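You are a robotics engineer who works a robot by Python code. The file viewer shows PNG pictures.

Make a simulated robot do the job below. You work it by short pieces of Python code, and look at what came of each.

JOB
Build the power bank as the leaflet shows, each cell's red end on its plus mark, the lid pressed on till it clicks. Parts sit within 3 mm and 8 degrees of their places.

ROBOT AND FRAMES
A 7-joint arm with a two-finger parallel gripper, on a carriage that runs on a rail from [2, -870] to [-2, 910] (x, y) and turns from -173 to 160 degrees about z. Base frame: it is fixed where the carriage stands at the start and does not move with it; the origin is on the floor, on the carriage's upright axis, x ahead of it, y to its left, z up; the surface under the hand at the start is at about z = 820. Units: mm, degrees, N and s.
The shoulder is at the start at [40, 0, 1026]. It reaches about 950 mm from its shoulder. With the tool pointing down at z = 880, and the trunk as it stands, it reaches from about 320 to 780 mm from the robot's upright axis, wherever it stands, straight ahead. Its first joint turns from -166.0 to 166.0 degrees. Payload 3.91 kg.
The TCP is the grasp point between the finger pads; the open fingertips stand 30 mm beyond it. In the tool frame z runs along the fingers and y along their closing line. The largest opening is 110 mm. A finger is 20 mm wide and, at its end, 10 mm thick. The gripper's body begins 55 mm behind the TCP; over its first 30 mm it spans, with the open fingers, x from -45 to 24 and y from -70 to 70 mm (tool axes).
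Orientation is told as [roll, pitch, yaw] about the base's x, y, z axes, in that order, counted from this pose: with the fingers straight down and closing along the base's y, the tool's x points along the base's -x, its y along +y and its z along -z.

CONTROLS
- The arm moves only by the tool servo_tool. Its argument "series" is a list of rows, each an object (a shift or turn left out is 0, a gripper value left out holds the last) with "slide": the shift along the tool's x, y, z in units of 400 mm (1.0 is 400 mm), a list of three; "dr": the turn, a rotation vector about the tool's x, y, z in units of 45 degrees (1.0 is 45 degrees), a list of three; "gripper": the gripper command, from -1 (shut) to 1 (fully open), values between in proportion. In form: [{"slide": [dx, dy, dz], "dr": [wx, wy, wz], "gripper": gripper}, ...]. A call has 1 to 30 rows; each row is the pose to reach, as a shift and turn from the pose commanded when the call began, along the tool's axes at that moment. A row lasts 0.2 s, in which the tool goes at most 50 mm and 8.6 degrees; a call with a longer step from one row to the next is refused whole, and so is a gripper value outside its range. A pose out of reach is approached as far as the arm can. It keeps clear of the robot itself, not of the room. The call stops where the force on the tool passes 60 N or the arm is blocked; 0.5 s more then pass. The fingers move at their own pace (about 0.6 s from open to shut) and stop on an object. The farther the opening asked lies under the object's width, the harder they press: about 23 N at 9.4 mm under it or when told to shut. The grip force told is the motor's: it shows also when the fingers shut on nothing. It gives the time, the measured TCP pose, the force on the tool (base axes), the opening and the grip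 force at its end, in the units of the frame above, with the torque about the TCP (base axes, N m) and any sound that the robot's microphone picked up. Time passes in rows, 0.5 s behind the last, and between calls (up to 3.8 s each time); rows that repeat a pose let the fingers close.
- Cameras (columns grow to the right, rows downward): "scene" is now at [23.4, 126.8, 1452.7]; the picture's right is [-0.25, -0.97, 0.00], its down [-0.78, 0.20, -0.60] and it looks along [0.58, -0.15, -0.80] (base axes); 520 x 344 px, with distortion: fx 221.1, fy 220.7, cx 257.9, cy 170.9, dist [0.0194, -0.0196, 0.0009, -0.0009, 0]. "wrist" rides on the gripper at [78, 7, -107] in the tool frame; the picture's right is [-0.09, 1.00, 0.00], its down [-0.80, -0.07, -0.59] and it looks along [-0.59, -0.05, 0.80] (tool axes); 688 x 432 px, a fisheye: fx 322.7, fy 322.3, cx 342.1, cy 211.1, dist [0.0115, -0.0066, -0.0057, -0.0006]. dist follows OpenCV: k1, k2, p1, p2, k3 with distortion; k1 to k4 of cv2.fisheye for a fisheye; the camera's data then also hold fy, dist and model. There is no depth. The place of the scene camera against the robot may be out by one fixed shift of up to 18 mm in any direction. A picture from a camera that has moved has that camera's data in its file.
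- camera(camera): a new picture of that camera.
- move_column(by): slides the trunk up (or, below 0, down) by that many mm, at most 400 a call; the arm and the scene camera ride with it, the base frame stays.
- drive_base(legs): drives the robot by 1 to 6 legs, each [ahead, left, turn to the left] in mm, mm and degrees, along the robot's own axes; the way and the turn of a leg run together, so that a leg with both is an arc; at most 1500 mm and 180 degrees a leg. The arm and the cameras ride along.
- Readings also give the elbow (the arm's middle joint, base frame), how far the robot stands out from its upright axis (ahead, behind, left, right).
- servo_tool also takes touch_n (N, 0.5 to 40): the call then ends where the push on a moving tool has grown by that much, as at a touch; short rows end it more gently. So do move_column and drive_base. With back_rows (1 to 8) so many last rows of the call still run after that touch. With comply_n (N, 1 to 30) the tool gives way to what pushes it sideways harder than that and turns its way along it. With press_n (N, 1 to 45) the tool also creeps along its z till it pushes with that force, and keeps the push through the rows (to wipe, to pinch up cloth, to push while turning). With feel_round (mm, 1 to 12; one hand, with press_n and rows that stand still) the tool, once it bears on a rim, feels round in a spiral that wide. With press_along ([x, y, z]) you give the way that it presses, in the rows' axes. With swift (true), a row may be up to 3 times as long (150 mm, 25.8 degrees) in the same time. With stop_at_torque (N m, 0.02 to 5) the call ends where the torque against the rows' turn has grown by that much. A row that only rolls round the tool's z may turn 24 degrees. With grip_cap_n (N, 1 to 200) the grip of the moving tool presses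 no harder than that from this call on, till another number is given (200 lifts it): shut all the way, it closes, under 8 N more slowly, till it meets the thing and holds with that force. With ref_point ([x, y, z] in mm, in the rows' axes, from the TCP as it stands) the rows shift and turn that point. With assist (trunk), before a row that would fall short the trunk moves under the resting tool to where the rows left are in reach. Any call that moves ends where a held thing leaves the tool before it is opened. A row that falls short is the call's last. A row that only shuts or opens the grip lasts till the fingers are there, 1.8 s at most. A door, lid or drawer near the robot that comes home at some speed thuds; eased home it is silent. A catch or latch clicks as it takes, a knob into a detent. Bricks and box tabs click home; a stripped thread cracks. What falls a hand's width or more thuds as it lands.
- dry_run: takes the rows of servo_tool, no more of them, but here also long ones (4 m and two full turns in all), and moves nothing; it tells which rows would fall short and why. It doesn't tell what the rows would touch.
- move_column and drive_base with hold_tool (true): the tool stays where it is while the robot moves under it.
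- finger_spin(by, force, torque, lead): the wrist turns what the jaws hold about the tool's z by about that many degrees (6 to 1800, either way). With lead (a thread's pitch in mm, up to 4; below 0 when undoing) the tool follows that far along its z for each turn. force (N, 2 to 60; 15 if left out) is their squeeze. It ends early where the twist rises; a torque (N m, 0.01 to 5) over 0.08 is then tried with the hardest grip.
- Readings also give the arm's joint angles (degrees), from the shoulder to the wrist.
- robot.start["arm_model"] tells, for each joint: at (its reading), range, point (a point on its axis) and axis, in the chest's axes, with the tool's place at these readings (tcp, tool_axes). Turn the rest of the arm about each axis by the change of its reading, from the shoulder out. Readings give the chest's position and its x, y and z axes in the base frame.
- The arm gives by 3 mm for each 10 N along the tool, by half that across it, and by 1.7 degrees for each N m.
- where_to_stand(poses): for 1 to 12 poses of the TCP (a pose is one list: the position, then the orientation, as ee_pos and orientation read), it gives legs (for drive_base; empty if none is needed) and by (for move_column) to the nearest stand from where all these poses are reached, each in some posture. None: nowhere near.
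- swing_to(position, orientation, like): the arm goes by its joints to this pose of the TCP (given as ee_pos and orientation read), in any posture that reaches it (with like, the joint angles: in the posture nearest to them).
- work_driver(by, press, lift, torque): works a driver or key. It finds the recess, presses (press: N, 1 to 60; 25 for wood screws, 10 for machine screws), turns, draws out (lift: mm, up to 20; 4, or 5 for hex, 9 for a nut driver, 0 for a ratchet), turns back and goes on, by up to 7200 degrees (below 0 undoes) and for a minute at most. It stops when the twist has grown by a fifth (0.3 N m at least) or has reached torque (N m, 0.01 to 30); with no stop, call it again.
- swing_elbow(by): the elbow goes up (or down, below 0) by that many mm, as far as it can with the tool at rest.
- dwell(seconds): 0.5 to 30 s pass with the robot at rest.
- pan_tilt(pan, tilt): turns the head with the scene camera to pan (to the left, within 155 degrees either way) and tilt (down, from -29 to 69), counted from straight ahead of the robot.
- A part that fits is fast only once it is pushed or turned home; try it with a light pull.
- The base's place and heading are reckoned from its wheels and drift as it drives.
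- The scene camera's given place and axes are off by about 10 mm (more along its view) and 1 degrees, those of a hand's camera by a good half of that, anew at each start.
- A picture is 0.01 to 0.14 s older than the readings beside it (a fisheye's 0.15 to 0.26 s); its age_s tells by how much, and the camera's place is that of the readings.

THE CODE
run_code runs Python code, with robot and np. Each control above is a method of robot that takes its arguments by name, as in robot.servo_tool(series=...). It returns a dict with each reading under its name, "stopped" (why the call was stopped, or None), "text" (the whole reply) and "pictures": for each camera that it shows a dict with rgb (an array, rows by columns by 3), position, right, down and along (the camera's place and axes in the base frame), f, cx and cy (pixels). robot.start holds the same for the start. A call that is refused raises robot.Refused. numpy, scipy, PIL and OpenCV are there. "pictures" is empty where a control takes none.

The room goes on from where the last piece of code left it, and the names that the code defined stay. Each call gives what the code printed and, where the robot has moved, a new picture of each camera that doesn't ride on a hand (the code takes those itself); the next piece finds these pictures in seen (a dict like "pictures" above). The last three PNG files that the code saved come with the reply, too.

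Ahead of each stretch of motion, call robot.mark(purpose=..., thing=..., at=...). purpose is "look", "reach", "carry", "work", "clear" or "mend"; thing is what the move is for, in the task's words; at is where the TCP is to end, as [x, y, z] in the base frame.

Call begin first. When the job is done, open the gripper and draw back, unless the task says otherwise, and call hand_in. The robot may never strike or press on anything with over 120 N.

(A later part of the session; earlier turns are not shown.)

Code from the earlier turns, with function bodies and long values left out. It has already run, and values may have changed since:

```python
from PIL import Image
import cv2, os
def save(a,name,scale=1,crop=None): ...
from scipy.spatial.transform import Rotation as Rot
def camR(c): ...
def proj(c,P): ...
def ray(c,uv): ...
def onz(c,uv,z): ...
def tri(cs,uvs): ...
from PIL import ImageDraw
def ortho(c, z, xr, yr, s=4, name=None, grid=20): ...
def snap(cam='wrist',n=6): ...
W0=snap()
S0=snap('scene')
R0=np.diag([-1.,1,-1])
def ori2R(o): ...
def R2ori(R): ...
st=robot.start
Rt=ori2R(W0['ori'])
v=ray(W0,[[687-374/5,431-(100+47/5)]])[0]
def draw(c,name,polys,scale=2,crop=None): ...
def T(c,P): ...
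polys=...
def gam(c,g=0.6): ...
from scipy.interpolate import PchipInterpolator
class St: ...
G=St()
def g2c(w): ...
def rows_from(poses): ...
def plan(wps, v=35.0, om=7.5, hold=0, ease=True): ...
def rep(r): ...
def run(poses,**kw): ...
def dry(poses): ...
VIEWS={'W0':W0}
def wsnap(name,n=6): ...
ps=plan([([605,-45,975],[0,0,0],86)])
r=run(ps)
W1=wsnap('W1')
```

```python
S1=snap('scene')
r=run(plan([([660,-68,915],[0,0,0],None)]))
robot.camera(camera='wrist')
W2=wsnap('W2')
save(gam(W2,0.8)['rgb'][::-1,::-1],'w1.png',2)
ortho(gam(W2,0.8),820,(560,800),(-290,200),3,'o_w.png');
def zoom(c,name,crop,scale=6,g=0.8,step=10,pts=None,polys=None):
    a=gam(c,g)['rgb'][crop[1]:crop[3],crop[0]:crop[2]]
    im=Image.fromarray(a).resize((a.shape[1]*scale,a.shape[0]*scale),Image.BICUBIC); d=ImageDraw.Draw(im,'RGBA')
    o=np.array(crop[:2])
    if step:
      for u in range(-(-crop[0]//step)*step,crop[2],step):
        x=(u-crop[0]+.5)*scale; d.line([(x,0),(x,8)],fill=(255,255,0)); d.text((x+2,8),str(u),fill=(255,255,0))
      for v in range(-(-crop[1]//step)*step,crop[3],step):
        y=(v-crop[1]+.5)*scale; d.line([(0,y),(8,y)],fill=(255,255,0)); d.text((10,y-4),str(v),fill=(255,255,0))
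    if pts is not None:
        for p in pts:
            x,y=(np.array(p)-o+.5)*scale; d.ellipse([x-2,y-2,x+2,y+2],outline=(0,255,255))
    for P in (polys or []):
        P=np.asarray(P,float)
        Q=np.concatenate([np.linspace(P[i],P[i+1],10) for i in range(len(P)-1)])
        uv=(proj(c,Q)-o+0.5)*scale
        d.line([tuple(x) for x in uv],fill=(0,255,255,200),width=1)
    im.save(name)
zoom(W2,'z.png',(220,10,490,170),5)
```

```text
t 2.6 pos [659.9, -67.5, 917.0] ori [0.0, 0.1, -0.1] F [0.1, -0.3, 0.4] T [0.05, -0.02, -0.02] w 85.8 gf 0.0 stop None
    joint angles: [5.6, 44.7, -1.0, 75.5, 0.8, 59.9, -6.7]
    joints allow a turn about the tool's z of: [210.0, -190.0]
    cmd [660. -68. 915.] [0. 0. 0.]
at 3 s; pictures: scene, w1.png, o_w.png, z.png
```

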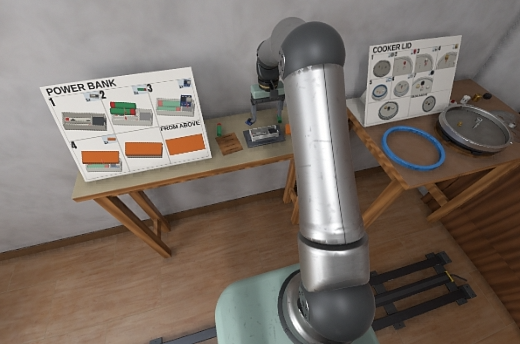

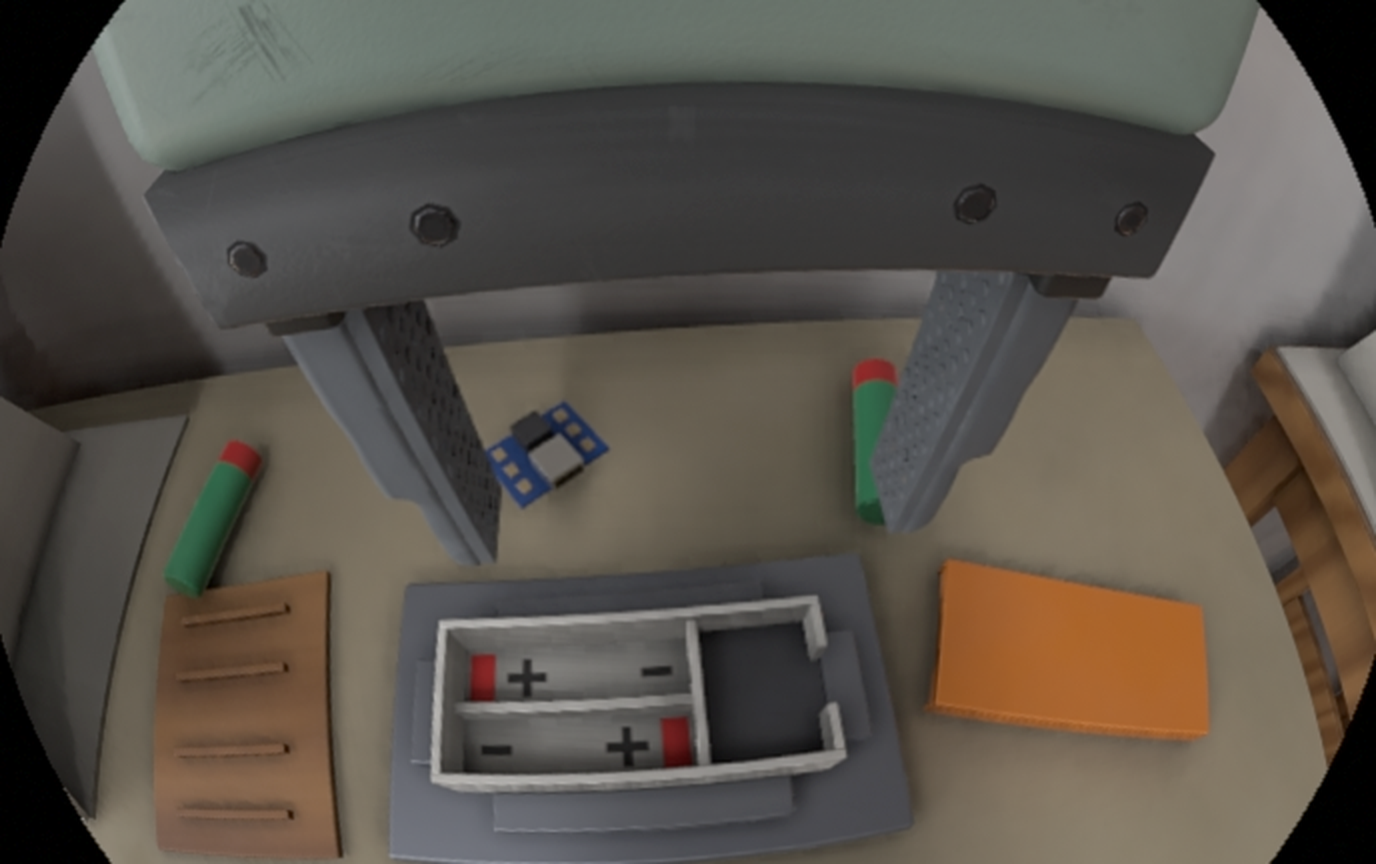

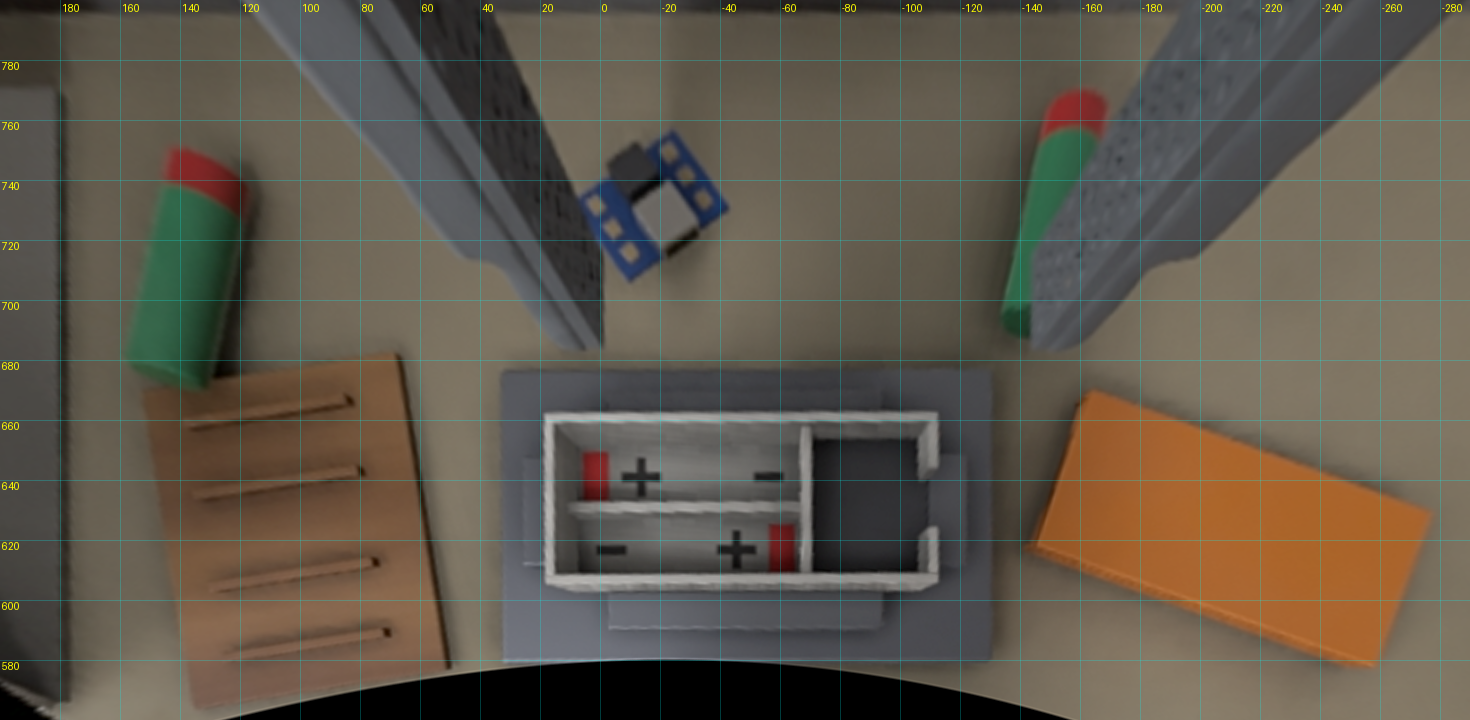

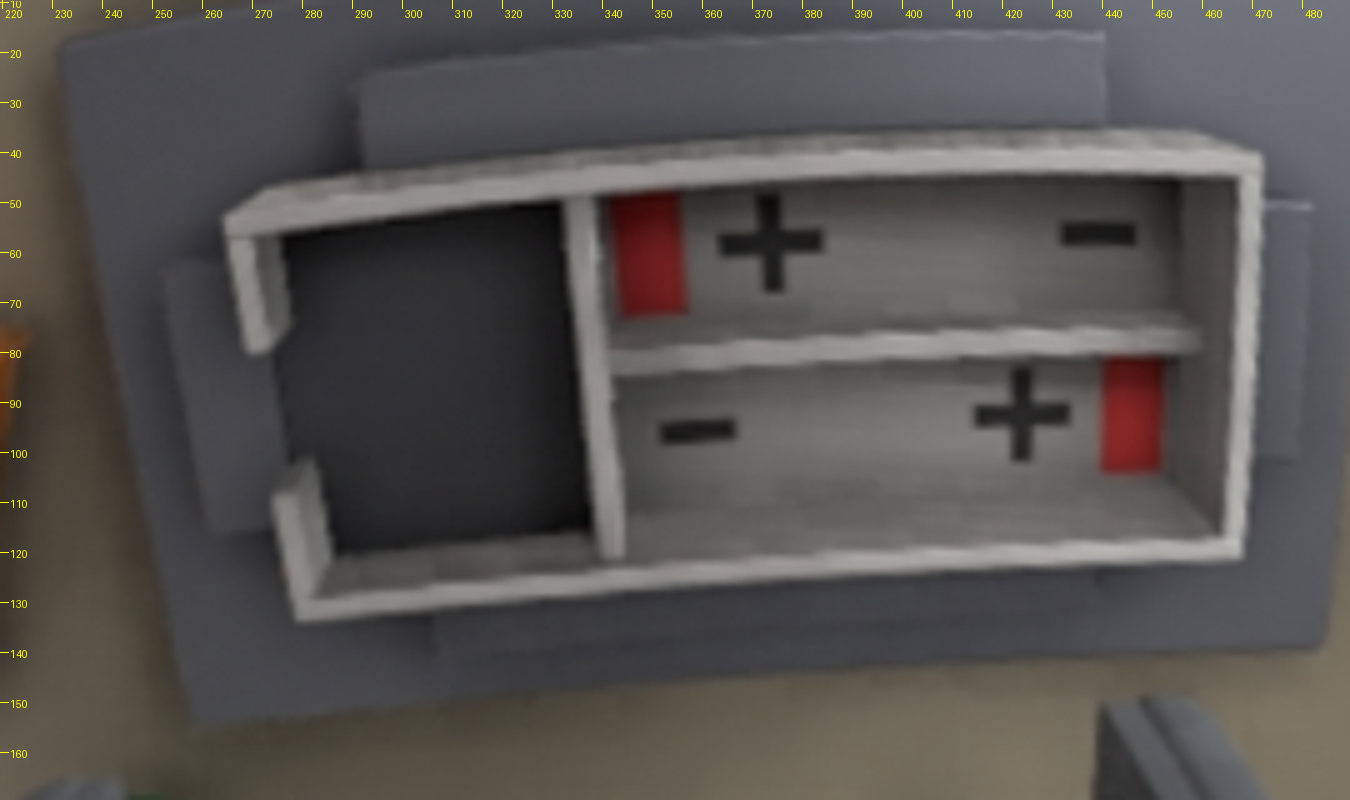

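```python
zoom(W1,'z1.png',(230,60,440,190),7)
zoom(W0,'z0.png',(240,85,380,220),9)
zoom(W2,'z2.png',(200,135,480,260),5)
```

```text
at 3 s; pictures: z1.png, z0.png, z2.png
```

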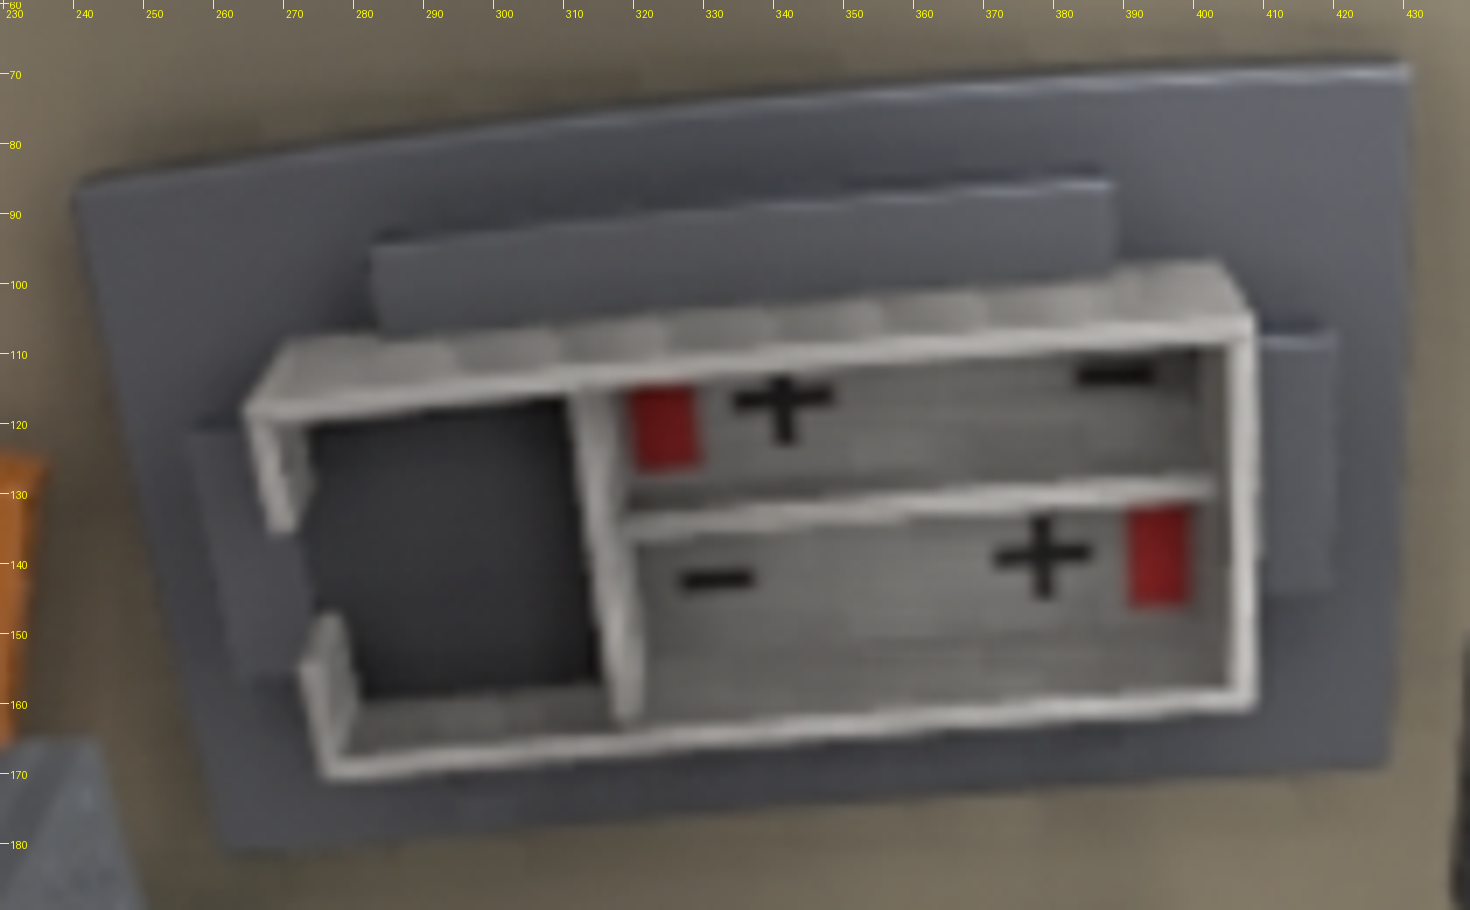

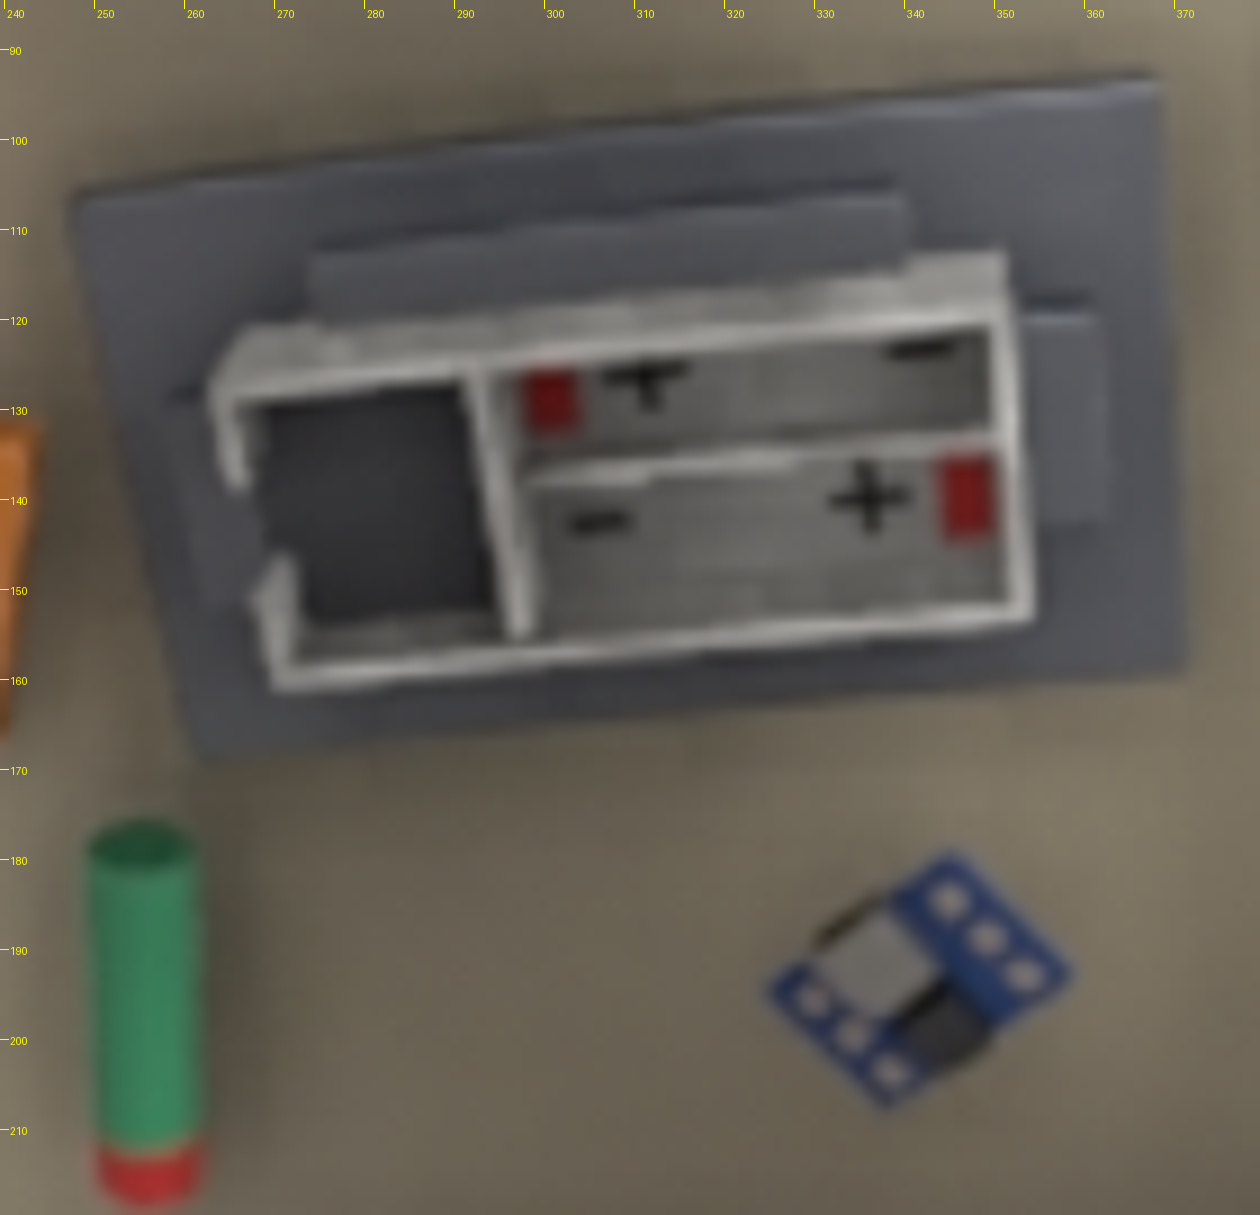

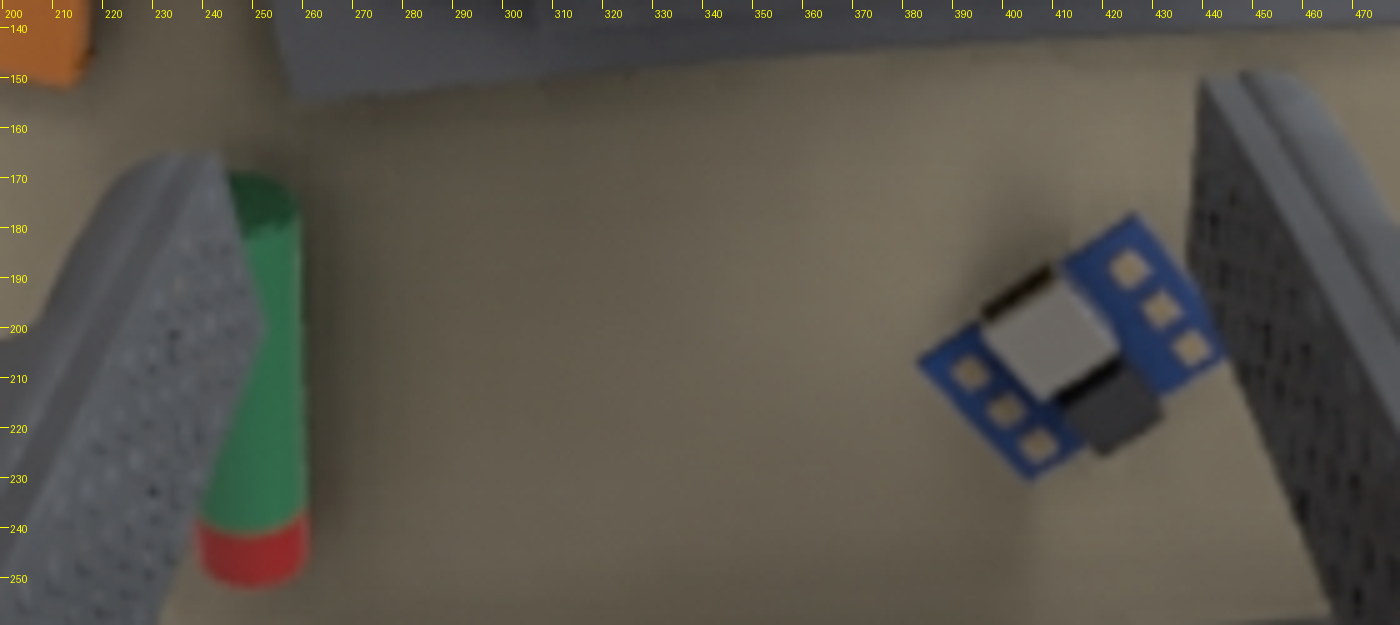

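```python
from scipy.optimize import least_squares
OBS={}; FING=[]
def add(view,o,s,**pts):
    for k,(X,Y) in pts.items(): OBS.setdefault(k,{})[view]=np.array([o[0]+X/s-.5,o[1]+Y/s-.5])
def addf(w,o,s,sx,sy,XY): FING.append((w,sx,sy,np.array([o[0]+XY[0]/s-.5,o[1]+XY[1]/s-.5])))
add('W2',(220,10),5,NR=(222,216),NL=(1263,155),FL=(1243,557),FR=(296,622),pN=(771,243),pF=(1022,414),mN=(1098,234),mF=(698,432),jNR=(55,45),jFR=(192,727),jFL=(1323,648))
add('W1',(230,60),7,NR=(243,403),NL=(1255,314),FL=(1256,709),FR=(322,781),pN=(783,399),pF=(1043,556),mN=(1115,375),mF=(717,580),jNR=(75,188),jFR=(226,861),jFL=(1389,767),jNL=(1413,70))
add('W0',(240,85),9,NR=(208,386),NL=(1012,301),FL=(1035,621),FR=(273,692),pN=(646,374),pF=(869,497),mN=(921,349),mF=(601,522),jNR=(68,203),jFR=(198,765),jFL=(1190,674),jNL=(1162,86),b1=(948,900),b2=(987,937),b3=(1025,975),b4=(813,1000),b5=(851,1035),b6=(889,1072))
add('W2',(200,135),5,b1=(1129,268),b2=(1161,308),b3=(1191,348),b4=(969,372),b5=(1005,409),b6=(1039,444))
addf(110,(90,150),7,1,-1,(908,131));addf(110,(90,150),7,-1,-1,(981,360));addf(110,(445,135),7,1,1,(149,102));addf(110,(445,135),7,-1,1,(116,352))
addf(85.8,(200,135),5,1,-1,(220,152));addf(85.8,(200,135),5,-1,-1,(266,328));addf(85.8,(200,135),5,1,1,(1201,76));addf(85.8,(200,135),5,-1,1,(1186,262))
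for k,c in VIEWS.items():
    Rt=ori2R(c['ori']); print(k,Rt.T@(c['position']-c['ee']),Rot.from_matrix(camR(c)@Rt).as_rotvec(degrees=True))
C0=np.mean([ori2R(c['ori']).T@(c['position']-c['ee']) for c in VIEWS.values()],0)
RC0=Rot.from_matrix([camR(c)@ori2R(c['ori']) for c in VIEWS.values()]).mean().as_matrix()  # rows: cam axes in tool
def corr(c,x):
    # x[:3] shift in tool axes, x[3:6] rotation (deg) in cam axes
    Rc=camR(c); Rt=Rc.T@RC0
    d=dict(c); R=Rot.from_rotvec(x[3:6],degrees=True).as_matrix()@Rc
    d['position']=c['position']+Rt@x[:3]; d['right'],d['down'],d['along']=R; return d
TC=dict(W0); TC['position']=C0; TC['right'],TC['down'],TC['along']=RC0
def BA(gap_sig=5,tip_sig=1.0,verbose=True):
    names=[k for k in OBS if len(OBS[k])>=2]; vs=sorted({v for k in names for v in OBS[k]})
    P0=[tri([VIEWS[v] for v in OBS[k]],list(OBS[k].values()))[0] for k in names]
    x0=np.r_[np.zeros(6),0,10,30,np.zeros(6*len(vs)),np.ravel(P0)]
    def cams(x): return {v:corr(VIEWS[v],x[:6]+x[9+6*i:15+6*i]) for i,v in enumerate(vs)}
    def f(x):
        cs=cams(x); P=x[9+6*len(vs):].reshape(-1,3); r=[]
        for v in vs:
            idx=[i for i,k in enumerate(names) if v in OBS[k]]
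            r.append(((proj(cs[v],P[idx])-np.array([OBS[names[i]][v] for i in idx]))/0.4).ravel())
        tc=corr(TC,x[:6])
        r.append(((proj(tc,[[sx*x[7],sy*(w/2+x[6]),x[8]] for w,sx,sy,uv in FING])-np.array([q[3] for q in FING]))/0.5).ravel())
        r+= [x[:3]/5,x[3:6]/0.6,[x[6]/gap_sig,(x[7]-10)/0.5,(x[8]-30)/tip_sig],(x[9:9+6*len(vs)].reshape(-1,6)/np.array([.3,.3,.3,.06,.06,.06])).ravel()]
        return np.concatenate(r)
    s=least_squares(f,x0); sd=np.sqrt(np.diag(np.linalg.inv(s.jac.T@s.jac)))
    P=dict(zip(names,s.x[9+6*len(vs):].reshape(-1,3))); Ps=sd[9+6*len(vs):].reshape(-1,3)
    print('cost',2*s.cost,'dof',len(s.fun)-len(s.x),'max',np.abs(s.fun).max());print('x',s.x[:9]);print('sd',sd[:9])
    if verbose:
        for k,e in zip(names,Ps): print(k,P[k],e)
    return s.x[:9],P,cams(s.x)
X,PT,CAM=BA()
```

```text
W0 [  78.41    6.96 -106.2 ] [ 27.64  30.16 -91.49]
W1 [  76.5     6.88 -106.48] [ 27.65  30.03 -91.42]
W2 [  77.5     5.27 -106.56] [ 27.66  30.04 -91.33]
cost 28.420129491678335 dof 56 max 2.1354285282443226
x [-4.29  0.75 10.68  0.37  0.29  0.06  1.29  9.62 29.58]
sd [1.02 0.46 1.86 0.16 0.15 0.09 0.65 0.15 0.98]
NR [ 606.8  -103.09  847.54] [1.1  0.61 2.6 ]
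NL [606.6    3.17 847.75] [1.07 0.48 2.18]
FL [651.64   2.78 850.18] [1.19 0.53 2.28]
FR [ 651.68 -102.28  850.95] [1.78 0.96 3.76]
pN [618.63 -47.11 831.1 ] [1.13 0.4  2.52]
pF [640.06 -18.89 831.41] [1.2  0.48 2.47]
mN [618.67  -9.82 830.57] [1.11 0.48 2.34]
mF [640.66 -56.71 830.26] [1.28 0.42 2.81]
jNR [ 585.47 -124.88  824.56] [1.08 0.73 2.57]
jFR [ 671.97 -122.94  832.13] [2.7  1.76 5.26]
jFL [673.67  24.44 827.29] [1.31 0.67 2.4 ]
jNL [586.02  25.45 823.71] [1.29 0.72 3.42]
b1 [711.07 -14.05 825.24] [1.82 0.67 2.94]
b2 [718.77  -8.67 824.55] [1.85 0.7  2.89]
b3 [726.71  -3.34 824.  ] [1.87 0.73 2.85]
b4 [727.92 -36.79 824.57] [2.29 0.59 3.36]
b5 [734.48 -31.47 825.53] [2.26 0.62 3.23]
b6 [741.89 -26.08 825.41] [2.25 0.64 3.13]
at 3 s; pictures: none, as the robot has not moved
```

```python
print(robot.camera(camera='wrist').keys())
X,PT,CAM=BA(gap_sig=0.1,verbose=True)
def cc(v): return corr(VIEWS[v],X[:6])
def cellmask(c):
    a=c['rgb'].astype(float); r,g,b=a[...,0],a[...,1],a[...,2]; s=r+g+b+1
    return ((g-r)/s>0.08)|(((r-g)/s>0.2)&((g-b)/s<0.09))
def cyl_pts(p,n=48):
    x,y,z,ang,L,rad=p; a=np.radians(ang); d=np.array([np.cos(a),np.sin(a),0]); e=np.array([-np.sin(a),np.cos(a),0]); t=np.linspace(0,2*np.pi,n+1)
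    ring=rad*(np.outer(np.cos(t),e)+np.outer(np.sin(t),[0,0,1]))
    return [np.array([x,y,z])+s*L/2*d+ring for s in(-1,1)]
def cyl_sil(c,p):
    x,y,z,ang,L,rad=p; a=np.radians(ang); d=np.array([np.cos(a),np.sin(a),0]); C=np.array([x,y,z])
    v=c['position']-C; v=v-d*(v@d); D=np.linalg.norm(v); v/=D; e=np.cross(d,v); k=rad/D
    return [np.array([C-L/2*d,C+L/2*d])+rad*(k*v+s*np.sqrt(1-k*k)*e) for s in(-1,1)]
ortho(gam(cc('W0'),0.8),829,(660,780),(-190,170),4,'o0.png',10);ortho(gam(cc('W1'),0.8),829,(660,780),(-190,170),4,'o1.png',10);ortho(gam(cc('W2'),0.8),829,(660,780),(-190,170),4,'o2.png',10);
```

```text
dict_keys(['stopped', 'text', 'taken', 'pictures'])
cost 32.29621660021872 dof 56 max 2.734474318824401
x [-6.1   0.56 13.67  0.37  0.28  0.06  0.03  9.38 29.46]
sd [0.41 0.44 1.05 0.16 0.15 0.09 0.1  0.09 0.98]
NR [ 608.61 -103.26  844.54] [0.58 0.61 2.09]
NL [608.42   2.99 844.76] [0.53 0.47 1.56]
FL [653.45   2.6  847.18] [0.75 0.53 1.69]
FR [ 653.5  -102.46  847.95] [1.51 0.96 3.43]
pN [620.45 -47.28 828.1 ] [0.64 0.4  2.  ]
pF [641.87 -19.06 828.42] [0.76 0.48 1.93]
mN [620.48  -9.99 827.57] [0.62 0.48 1.77]
mF [642.48 -56.89 827.26] [0.88 0.42 2.36]
jNR [ 587.29 -125.05  821.56] [0.55 0.73 2.07]
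jFR [ 673.78 -123.12  829.13] [2.54 1.76 5.03]
jFL [675.48  24.27 824.3 ] [0.94 0.67 1.85]
jNL [587.83  25.27 820.72] [0.9  0.72 3.06]
b1 [712.88 -14.22 822.25] [1.57 0.67 2.51]
b2 [720.59  -8.84 821.56] [1.6  0.7  2.46]
b3 [728.52  -3.51 821.01] [1.63 0.73 2.41]
b4 [729.73 -36.96 821.57] [2.09 0.59 2.99]
b5 [736.3  -31.64 822.54] [2.06 0.62 2.84]
b6 [743.7  -26.25 822.41] [2.05 0.65 2.73]
at 3 s; pictures: o0.png, o1.png, o2.png
```

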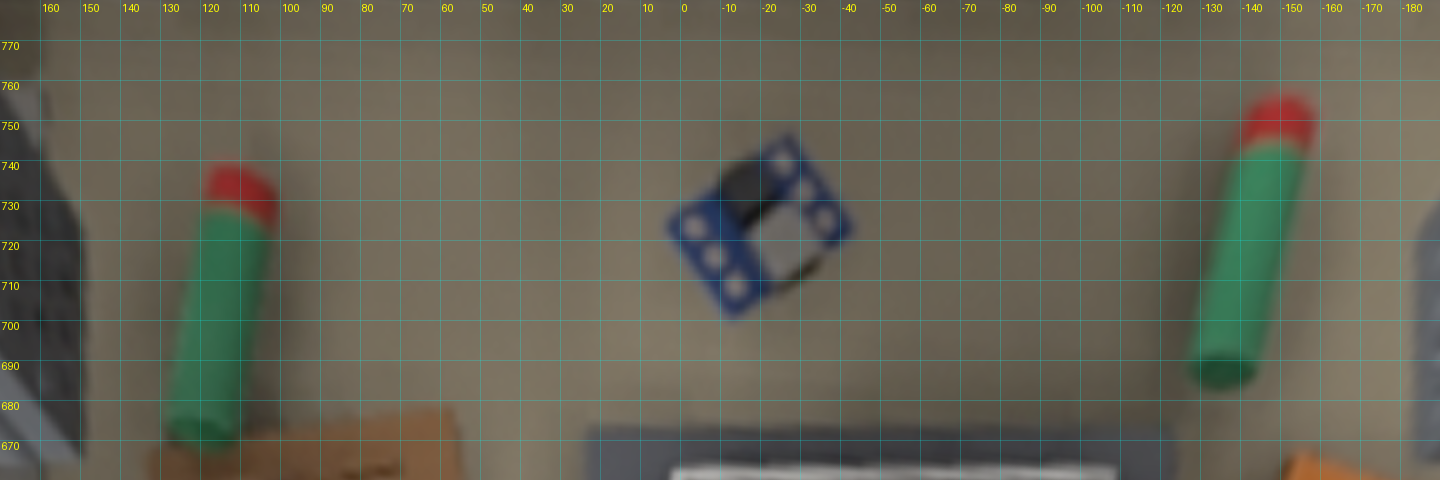

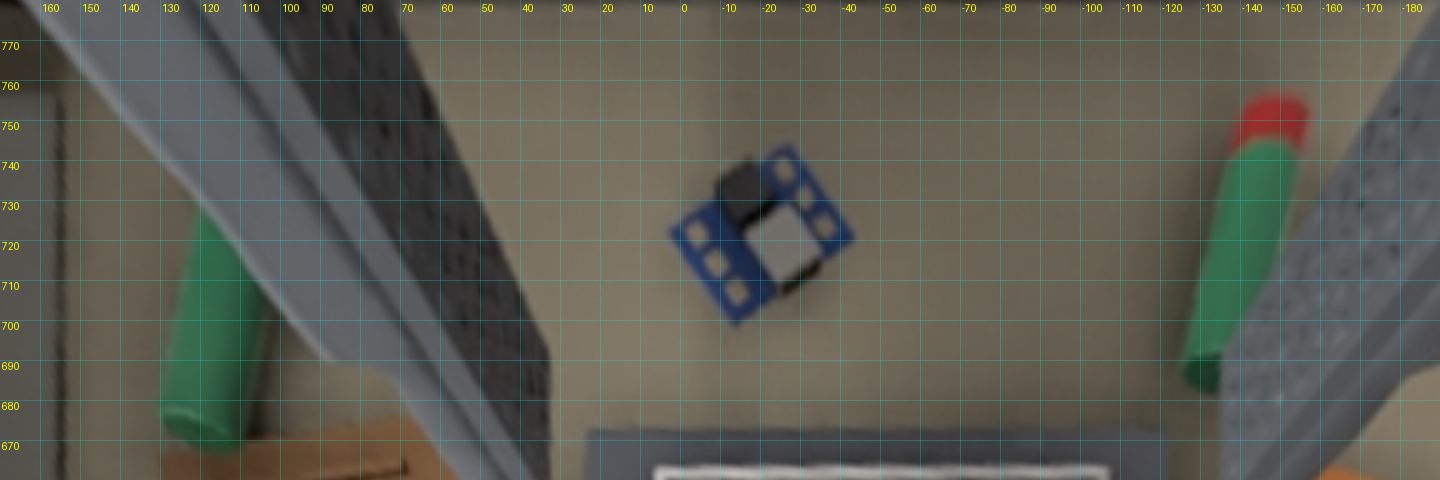

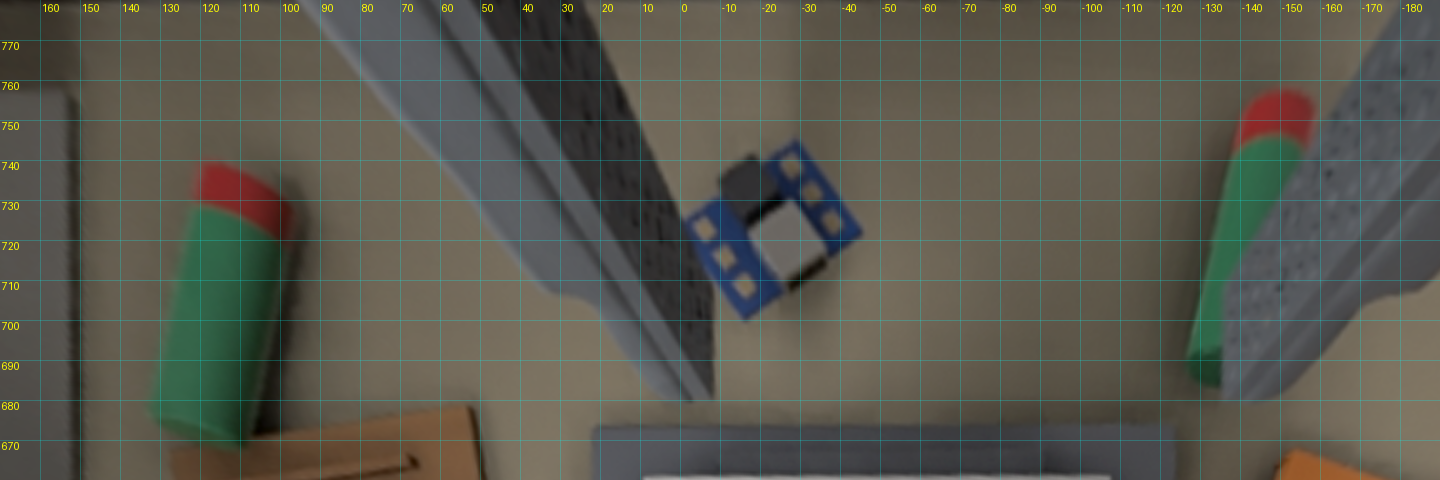

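```python
print('back edge',onz(cc('W2'),[[687-700/2,431-329/2],[687-1100/2,431-318/2]],820),onz(cc('W0'),[[220,235],[340,228],[470,218]],820))
def wallview(c,x,yr=(-600,600),zr=(700,1150),s=1.1):
    ys=np.arange(yr[1],yr[0],-1/s); zs=np.arange(zr[1],zr[0],-1/s); Z,Y=np.meshgrid(zs,ys,indexing='ij')
    uv=proj(c,np.stack([np.full_like(Y,x),Y,Z],-1)).astype(np.float32)
    g=cv2.remap(cv2.cvtColor(c['rgb'],cv2.COLOR_RGB2GRAY).astype(np.float32),uv[...,0],uv[...,1],cv2.INTER_CUBIC)
    g=np.log(np.maximum(g,1)+5); h=cv2.GaussianBlur(g,(0,0),1.5)-cv2.GaussianBlur(g,(0,0),12)
    return np.clip(128+h*1500,0,255).astype(np.uint8)
Image.fromarray(np.vstack([wallview(cc(v),810,zr=(750,1050)) for v in('W0','W1','W2')]+[wallview(S1,830,zr=(750,1050))])).save('wall.png')
zoom(S1,'s.png',(0,100,320,300),4)
```

```text
back edge [[ 788.13  -84.37  820.  ]
 [ 790.15 -293.64  820.  ]] [[ 791.02 -226.93  820.  ]
 [ 791.77  -28.72  820.  ]
 [ 791.1   176.43  820.  ]]
at 3 s; pictures: wall.png, s.png
```

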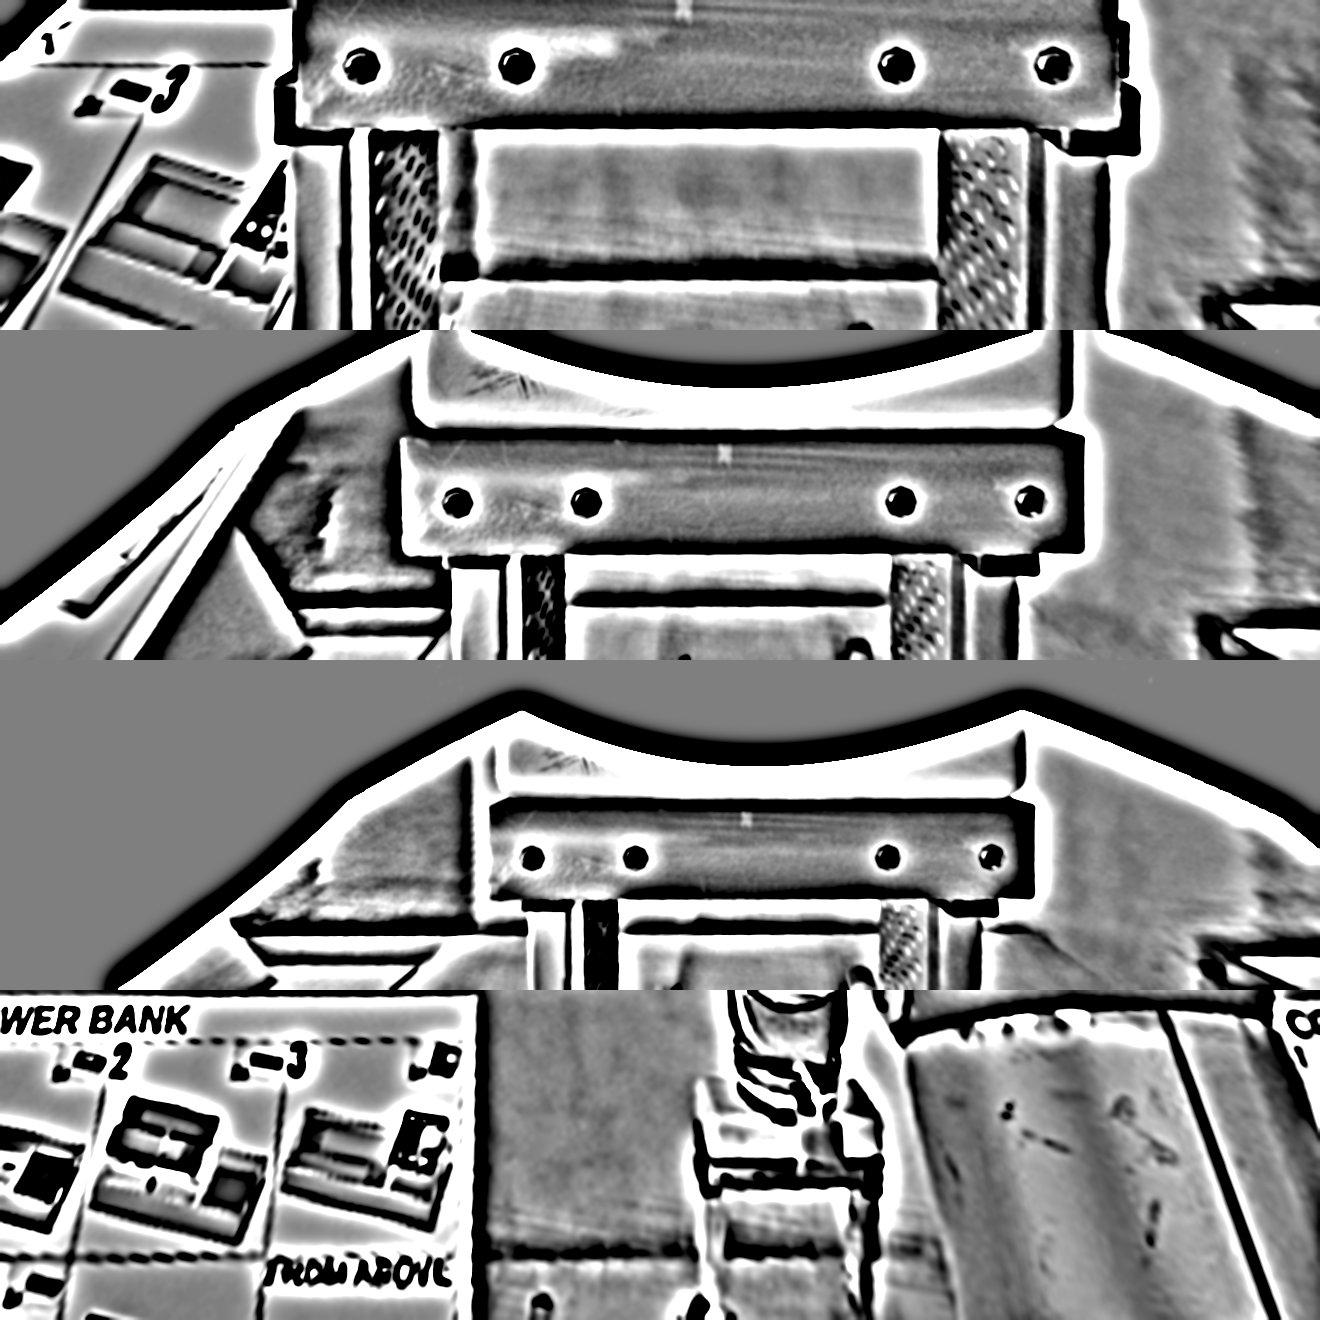

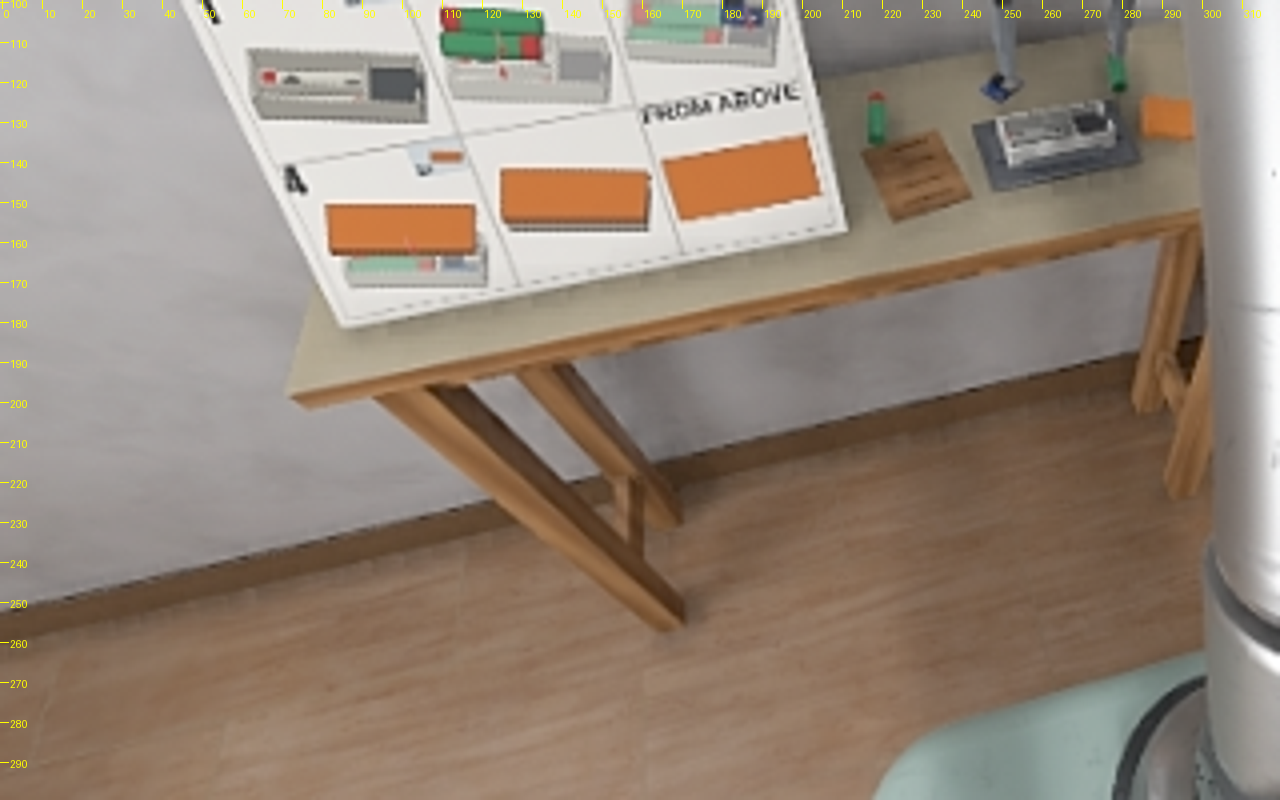

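```python
ps=plan([([688,-110,905],[0,0,-60],82),([714,-142.5,893],[0,0,-102.5],78)])
dry(ps); print(len(ps))
robot.mark(purpose='reach',thing='right cell',at=[719,-142.5,859])
r=run(ps)
robot.camera(camera='wrist')
W3=wsnap('W3')
save(gam(W3,0.8)['rgb'],'w1.png',2)
pB=[719,-142.5,829,-12.5,65,8.2]
c=cc('W3'); zoom(c,'z.png',(220,100,480,240),5,polys=cyl_pts(pB)+cyl_sil(c,pB))
```

```text
every row is in reach
14
t 5.8 pos [714.0, -141.9, 894.4] ori [0.0, 0.1, -102.5] F [0.1, -0.6, -0.2] T [-0.02, 0.01, -0.01] w 79.7 gf 0.1 stop None
    joint angles: [2.2, 59.0, -22.1, 54.6, 20.2, 69.5, 81.2]
    joints allow a turn about the tool's z of: [100.0, -280.0]
    cmd [ 714.  -142.5  893. ] [   0.     0.  -102.5]
at 6 s; pictures: scene, w1.png, z.png
```

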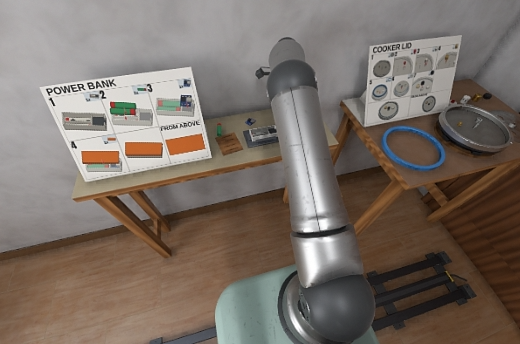

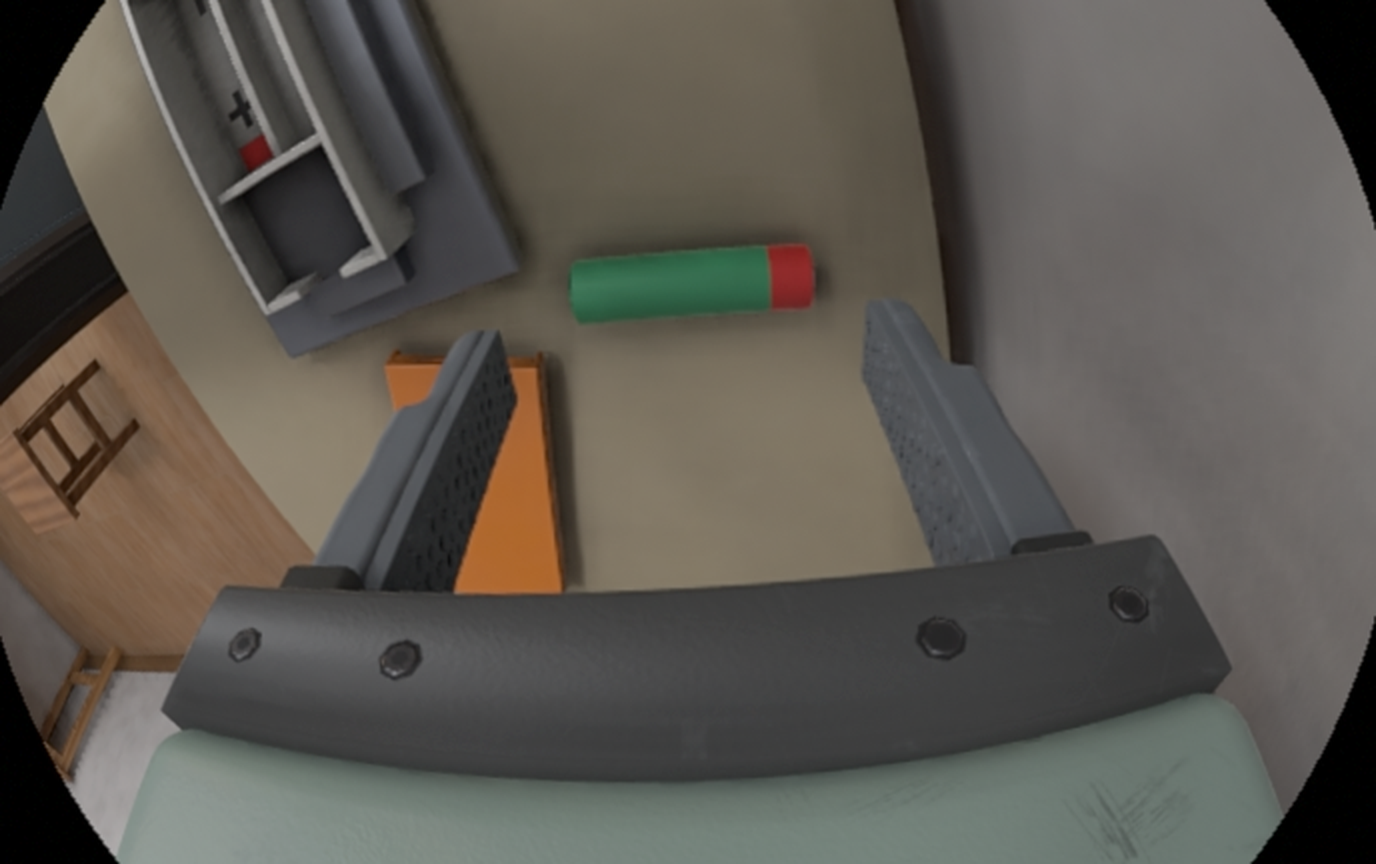

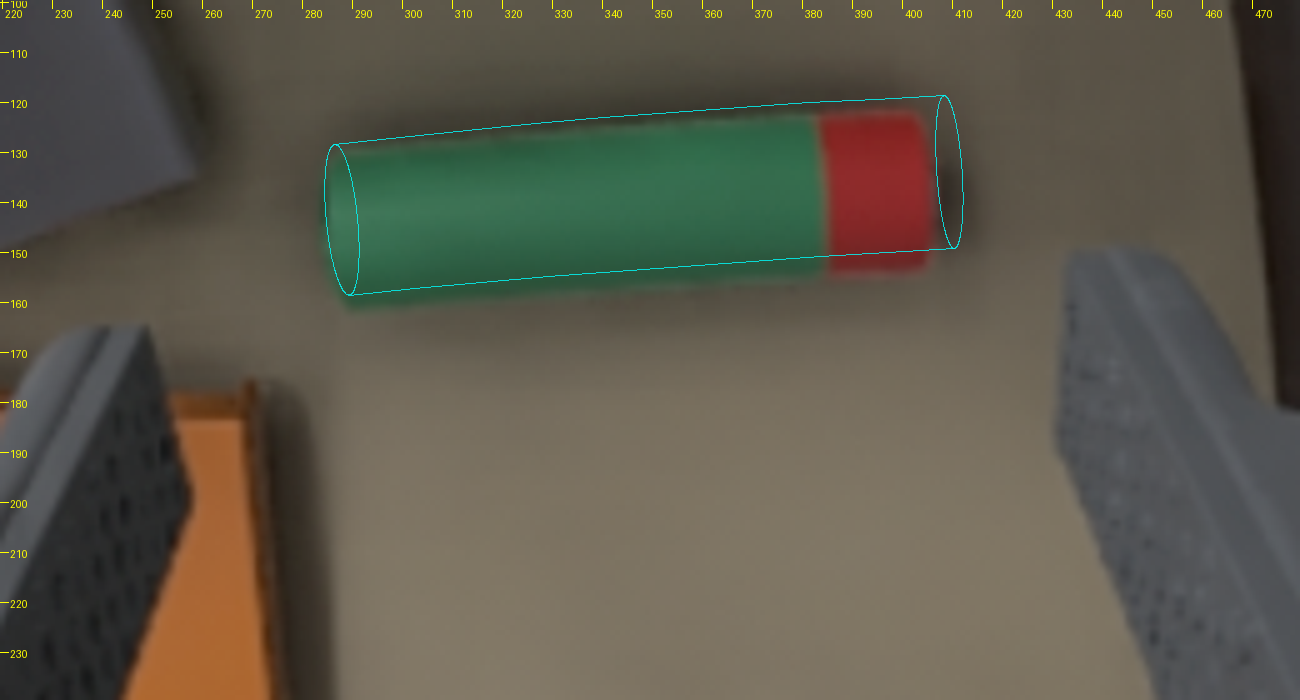

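```python
c=cc('W3'); zoom(c,'z.png',(80,0,280,200),6,pts=[proj(c,PT[k]) for k in ('NR','FR','pN','jNR','jFR','mN')])
zoom(W2,'z2.png',(70,50,240,170),7)
zoom(W0,'z0.png',(150,105,260,185),10)
```

```text
at 6 s; pictures: z.png, z2.png, z0.png
```

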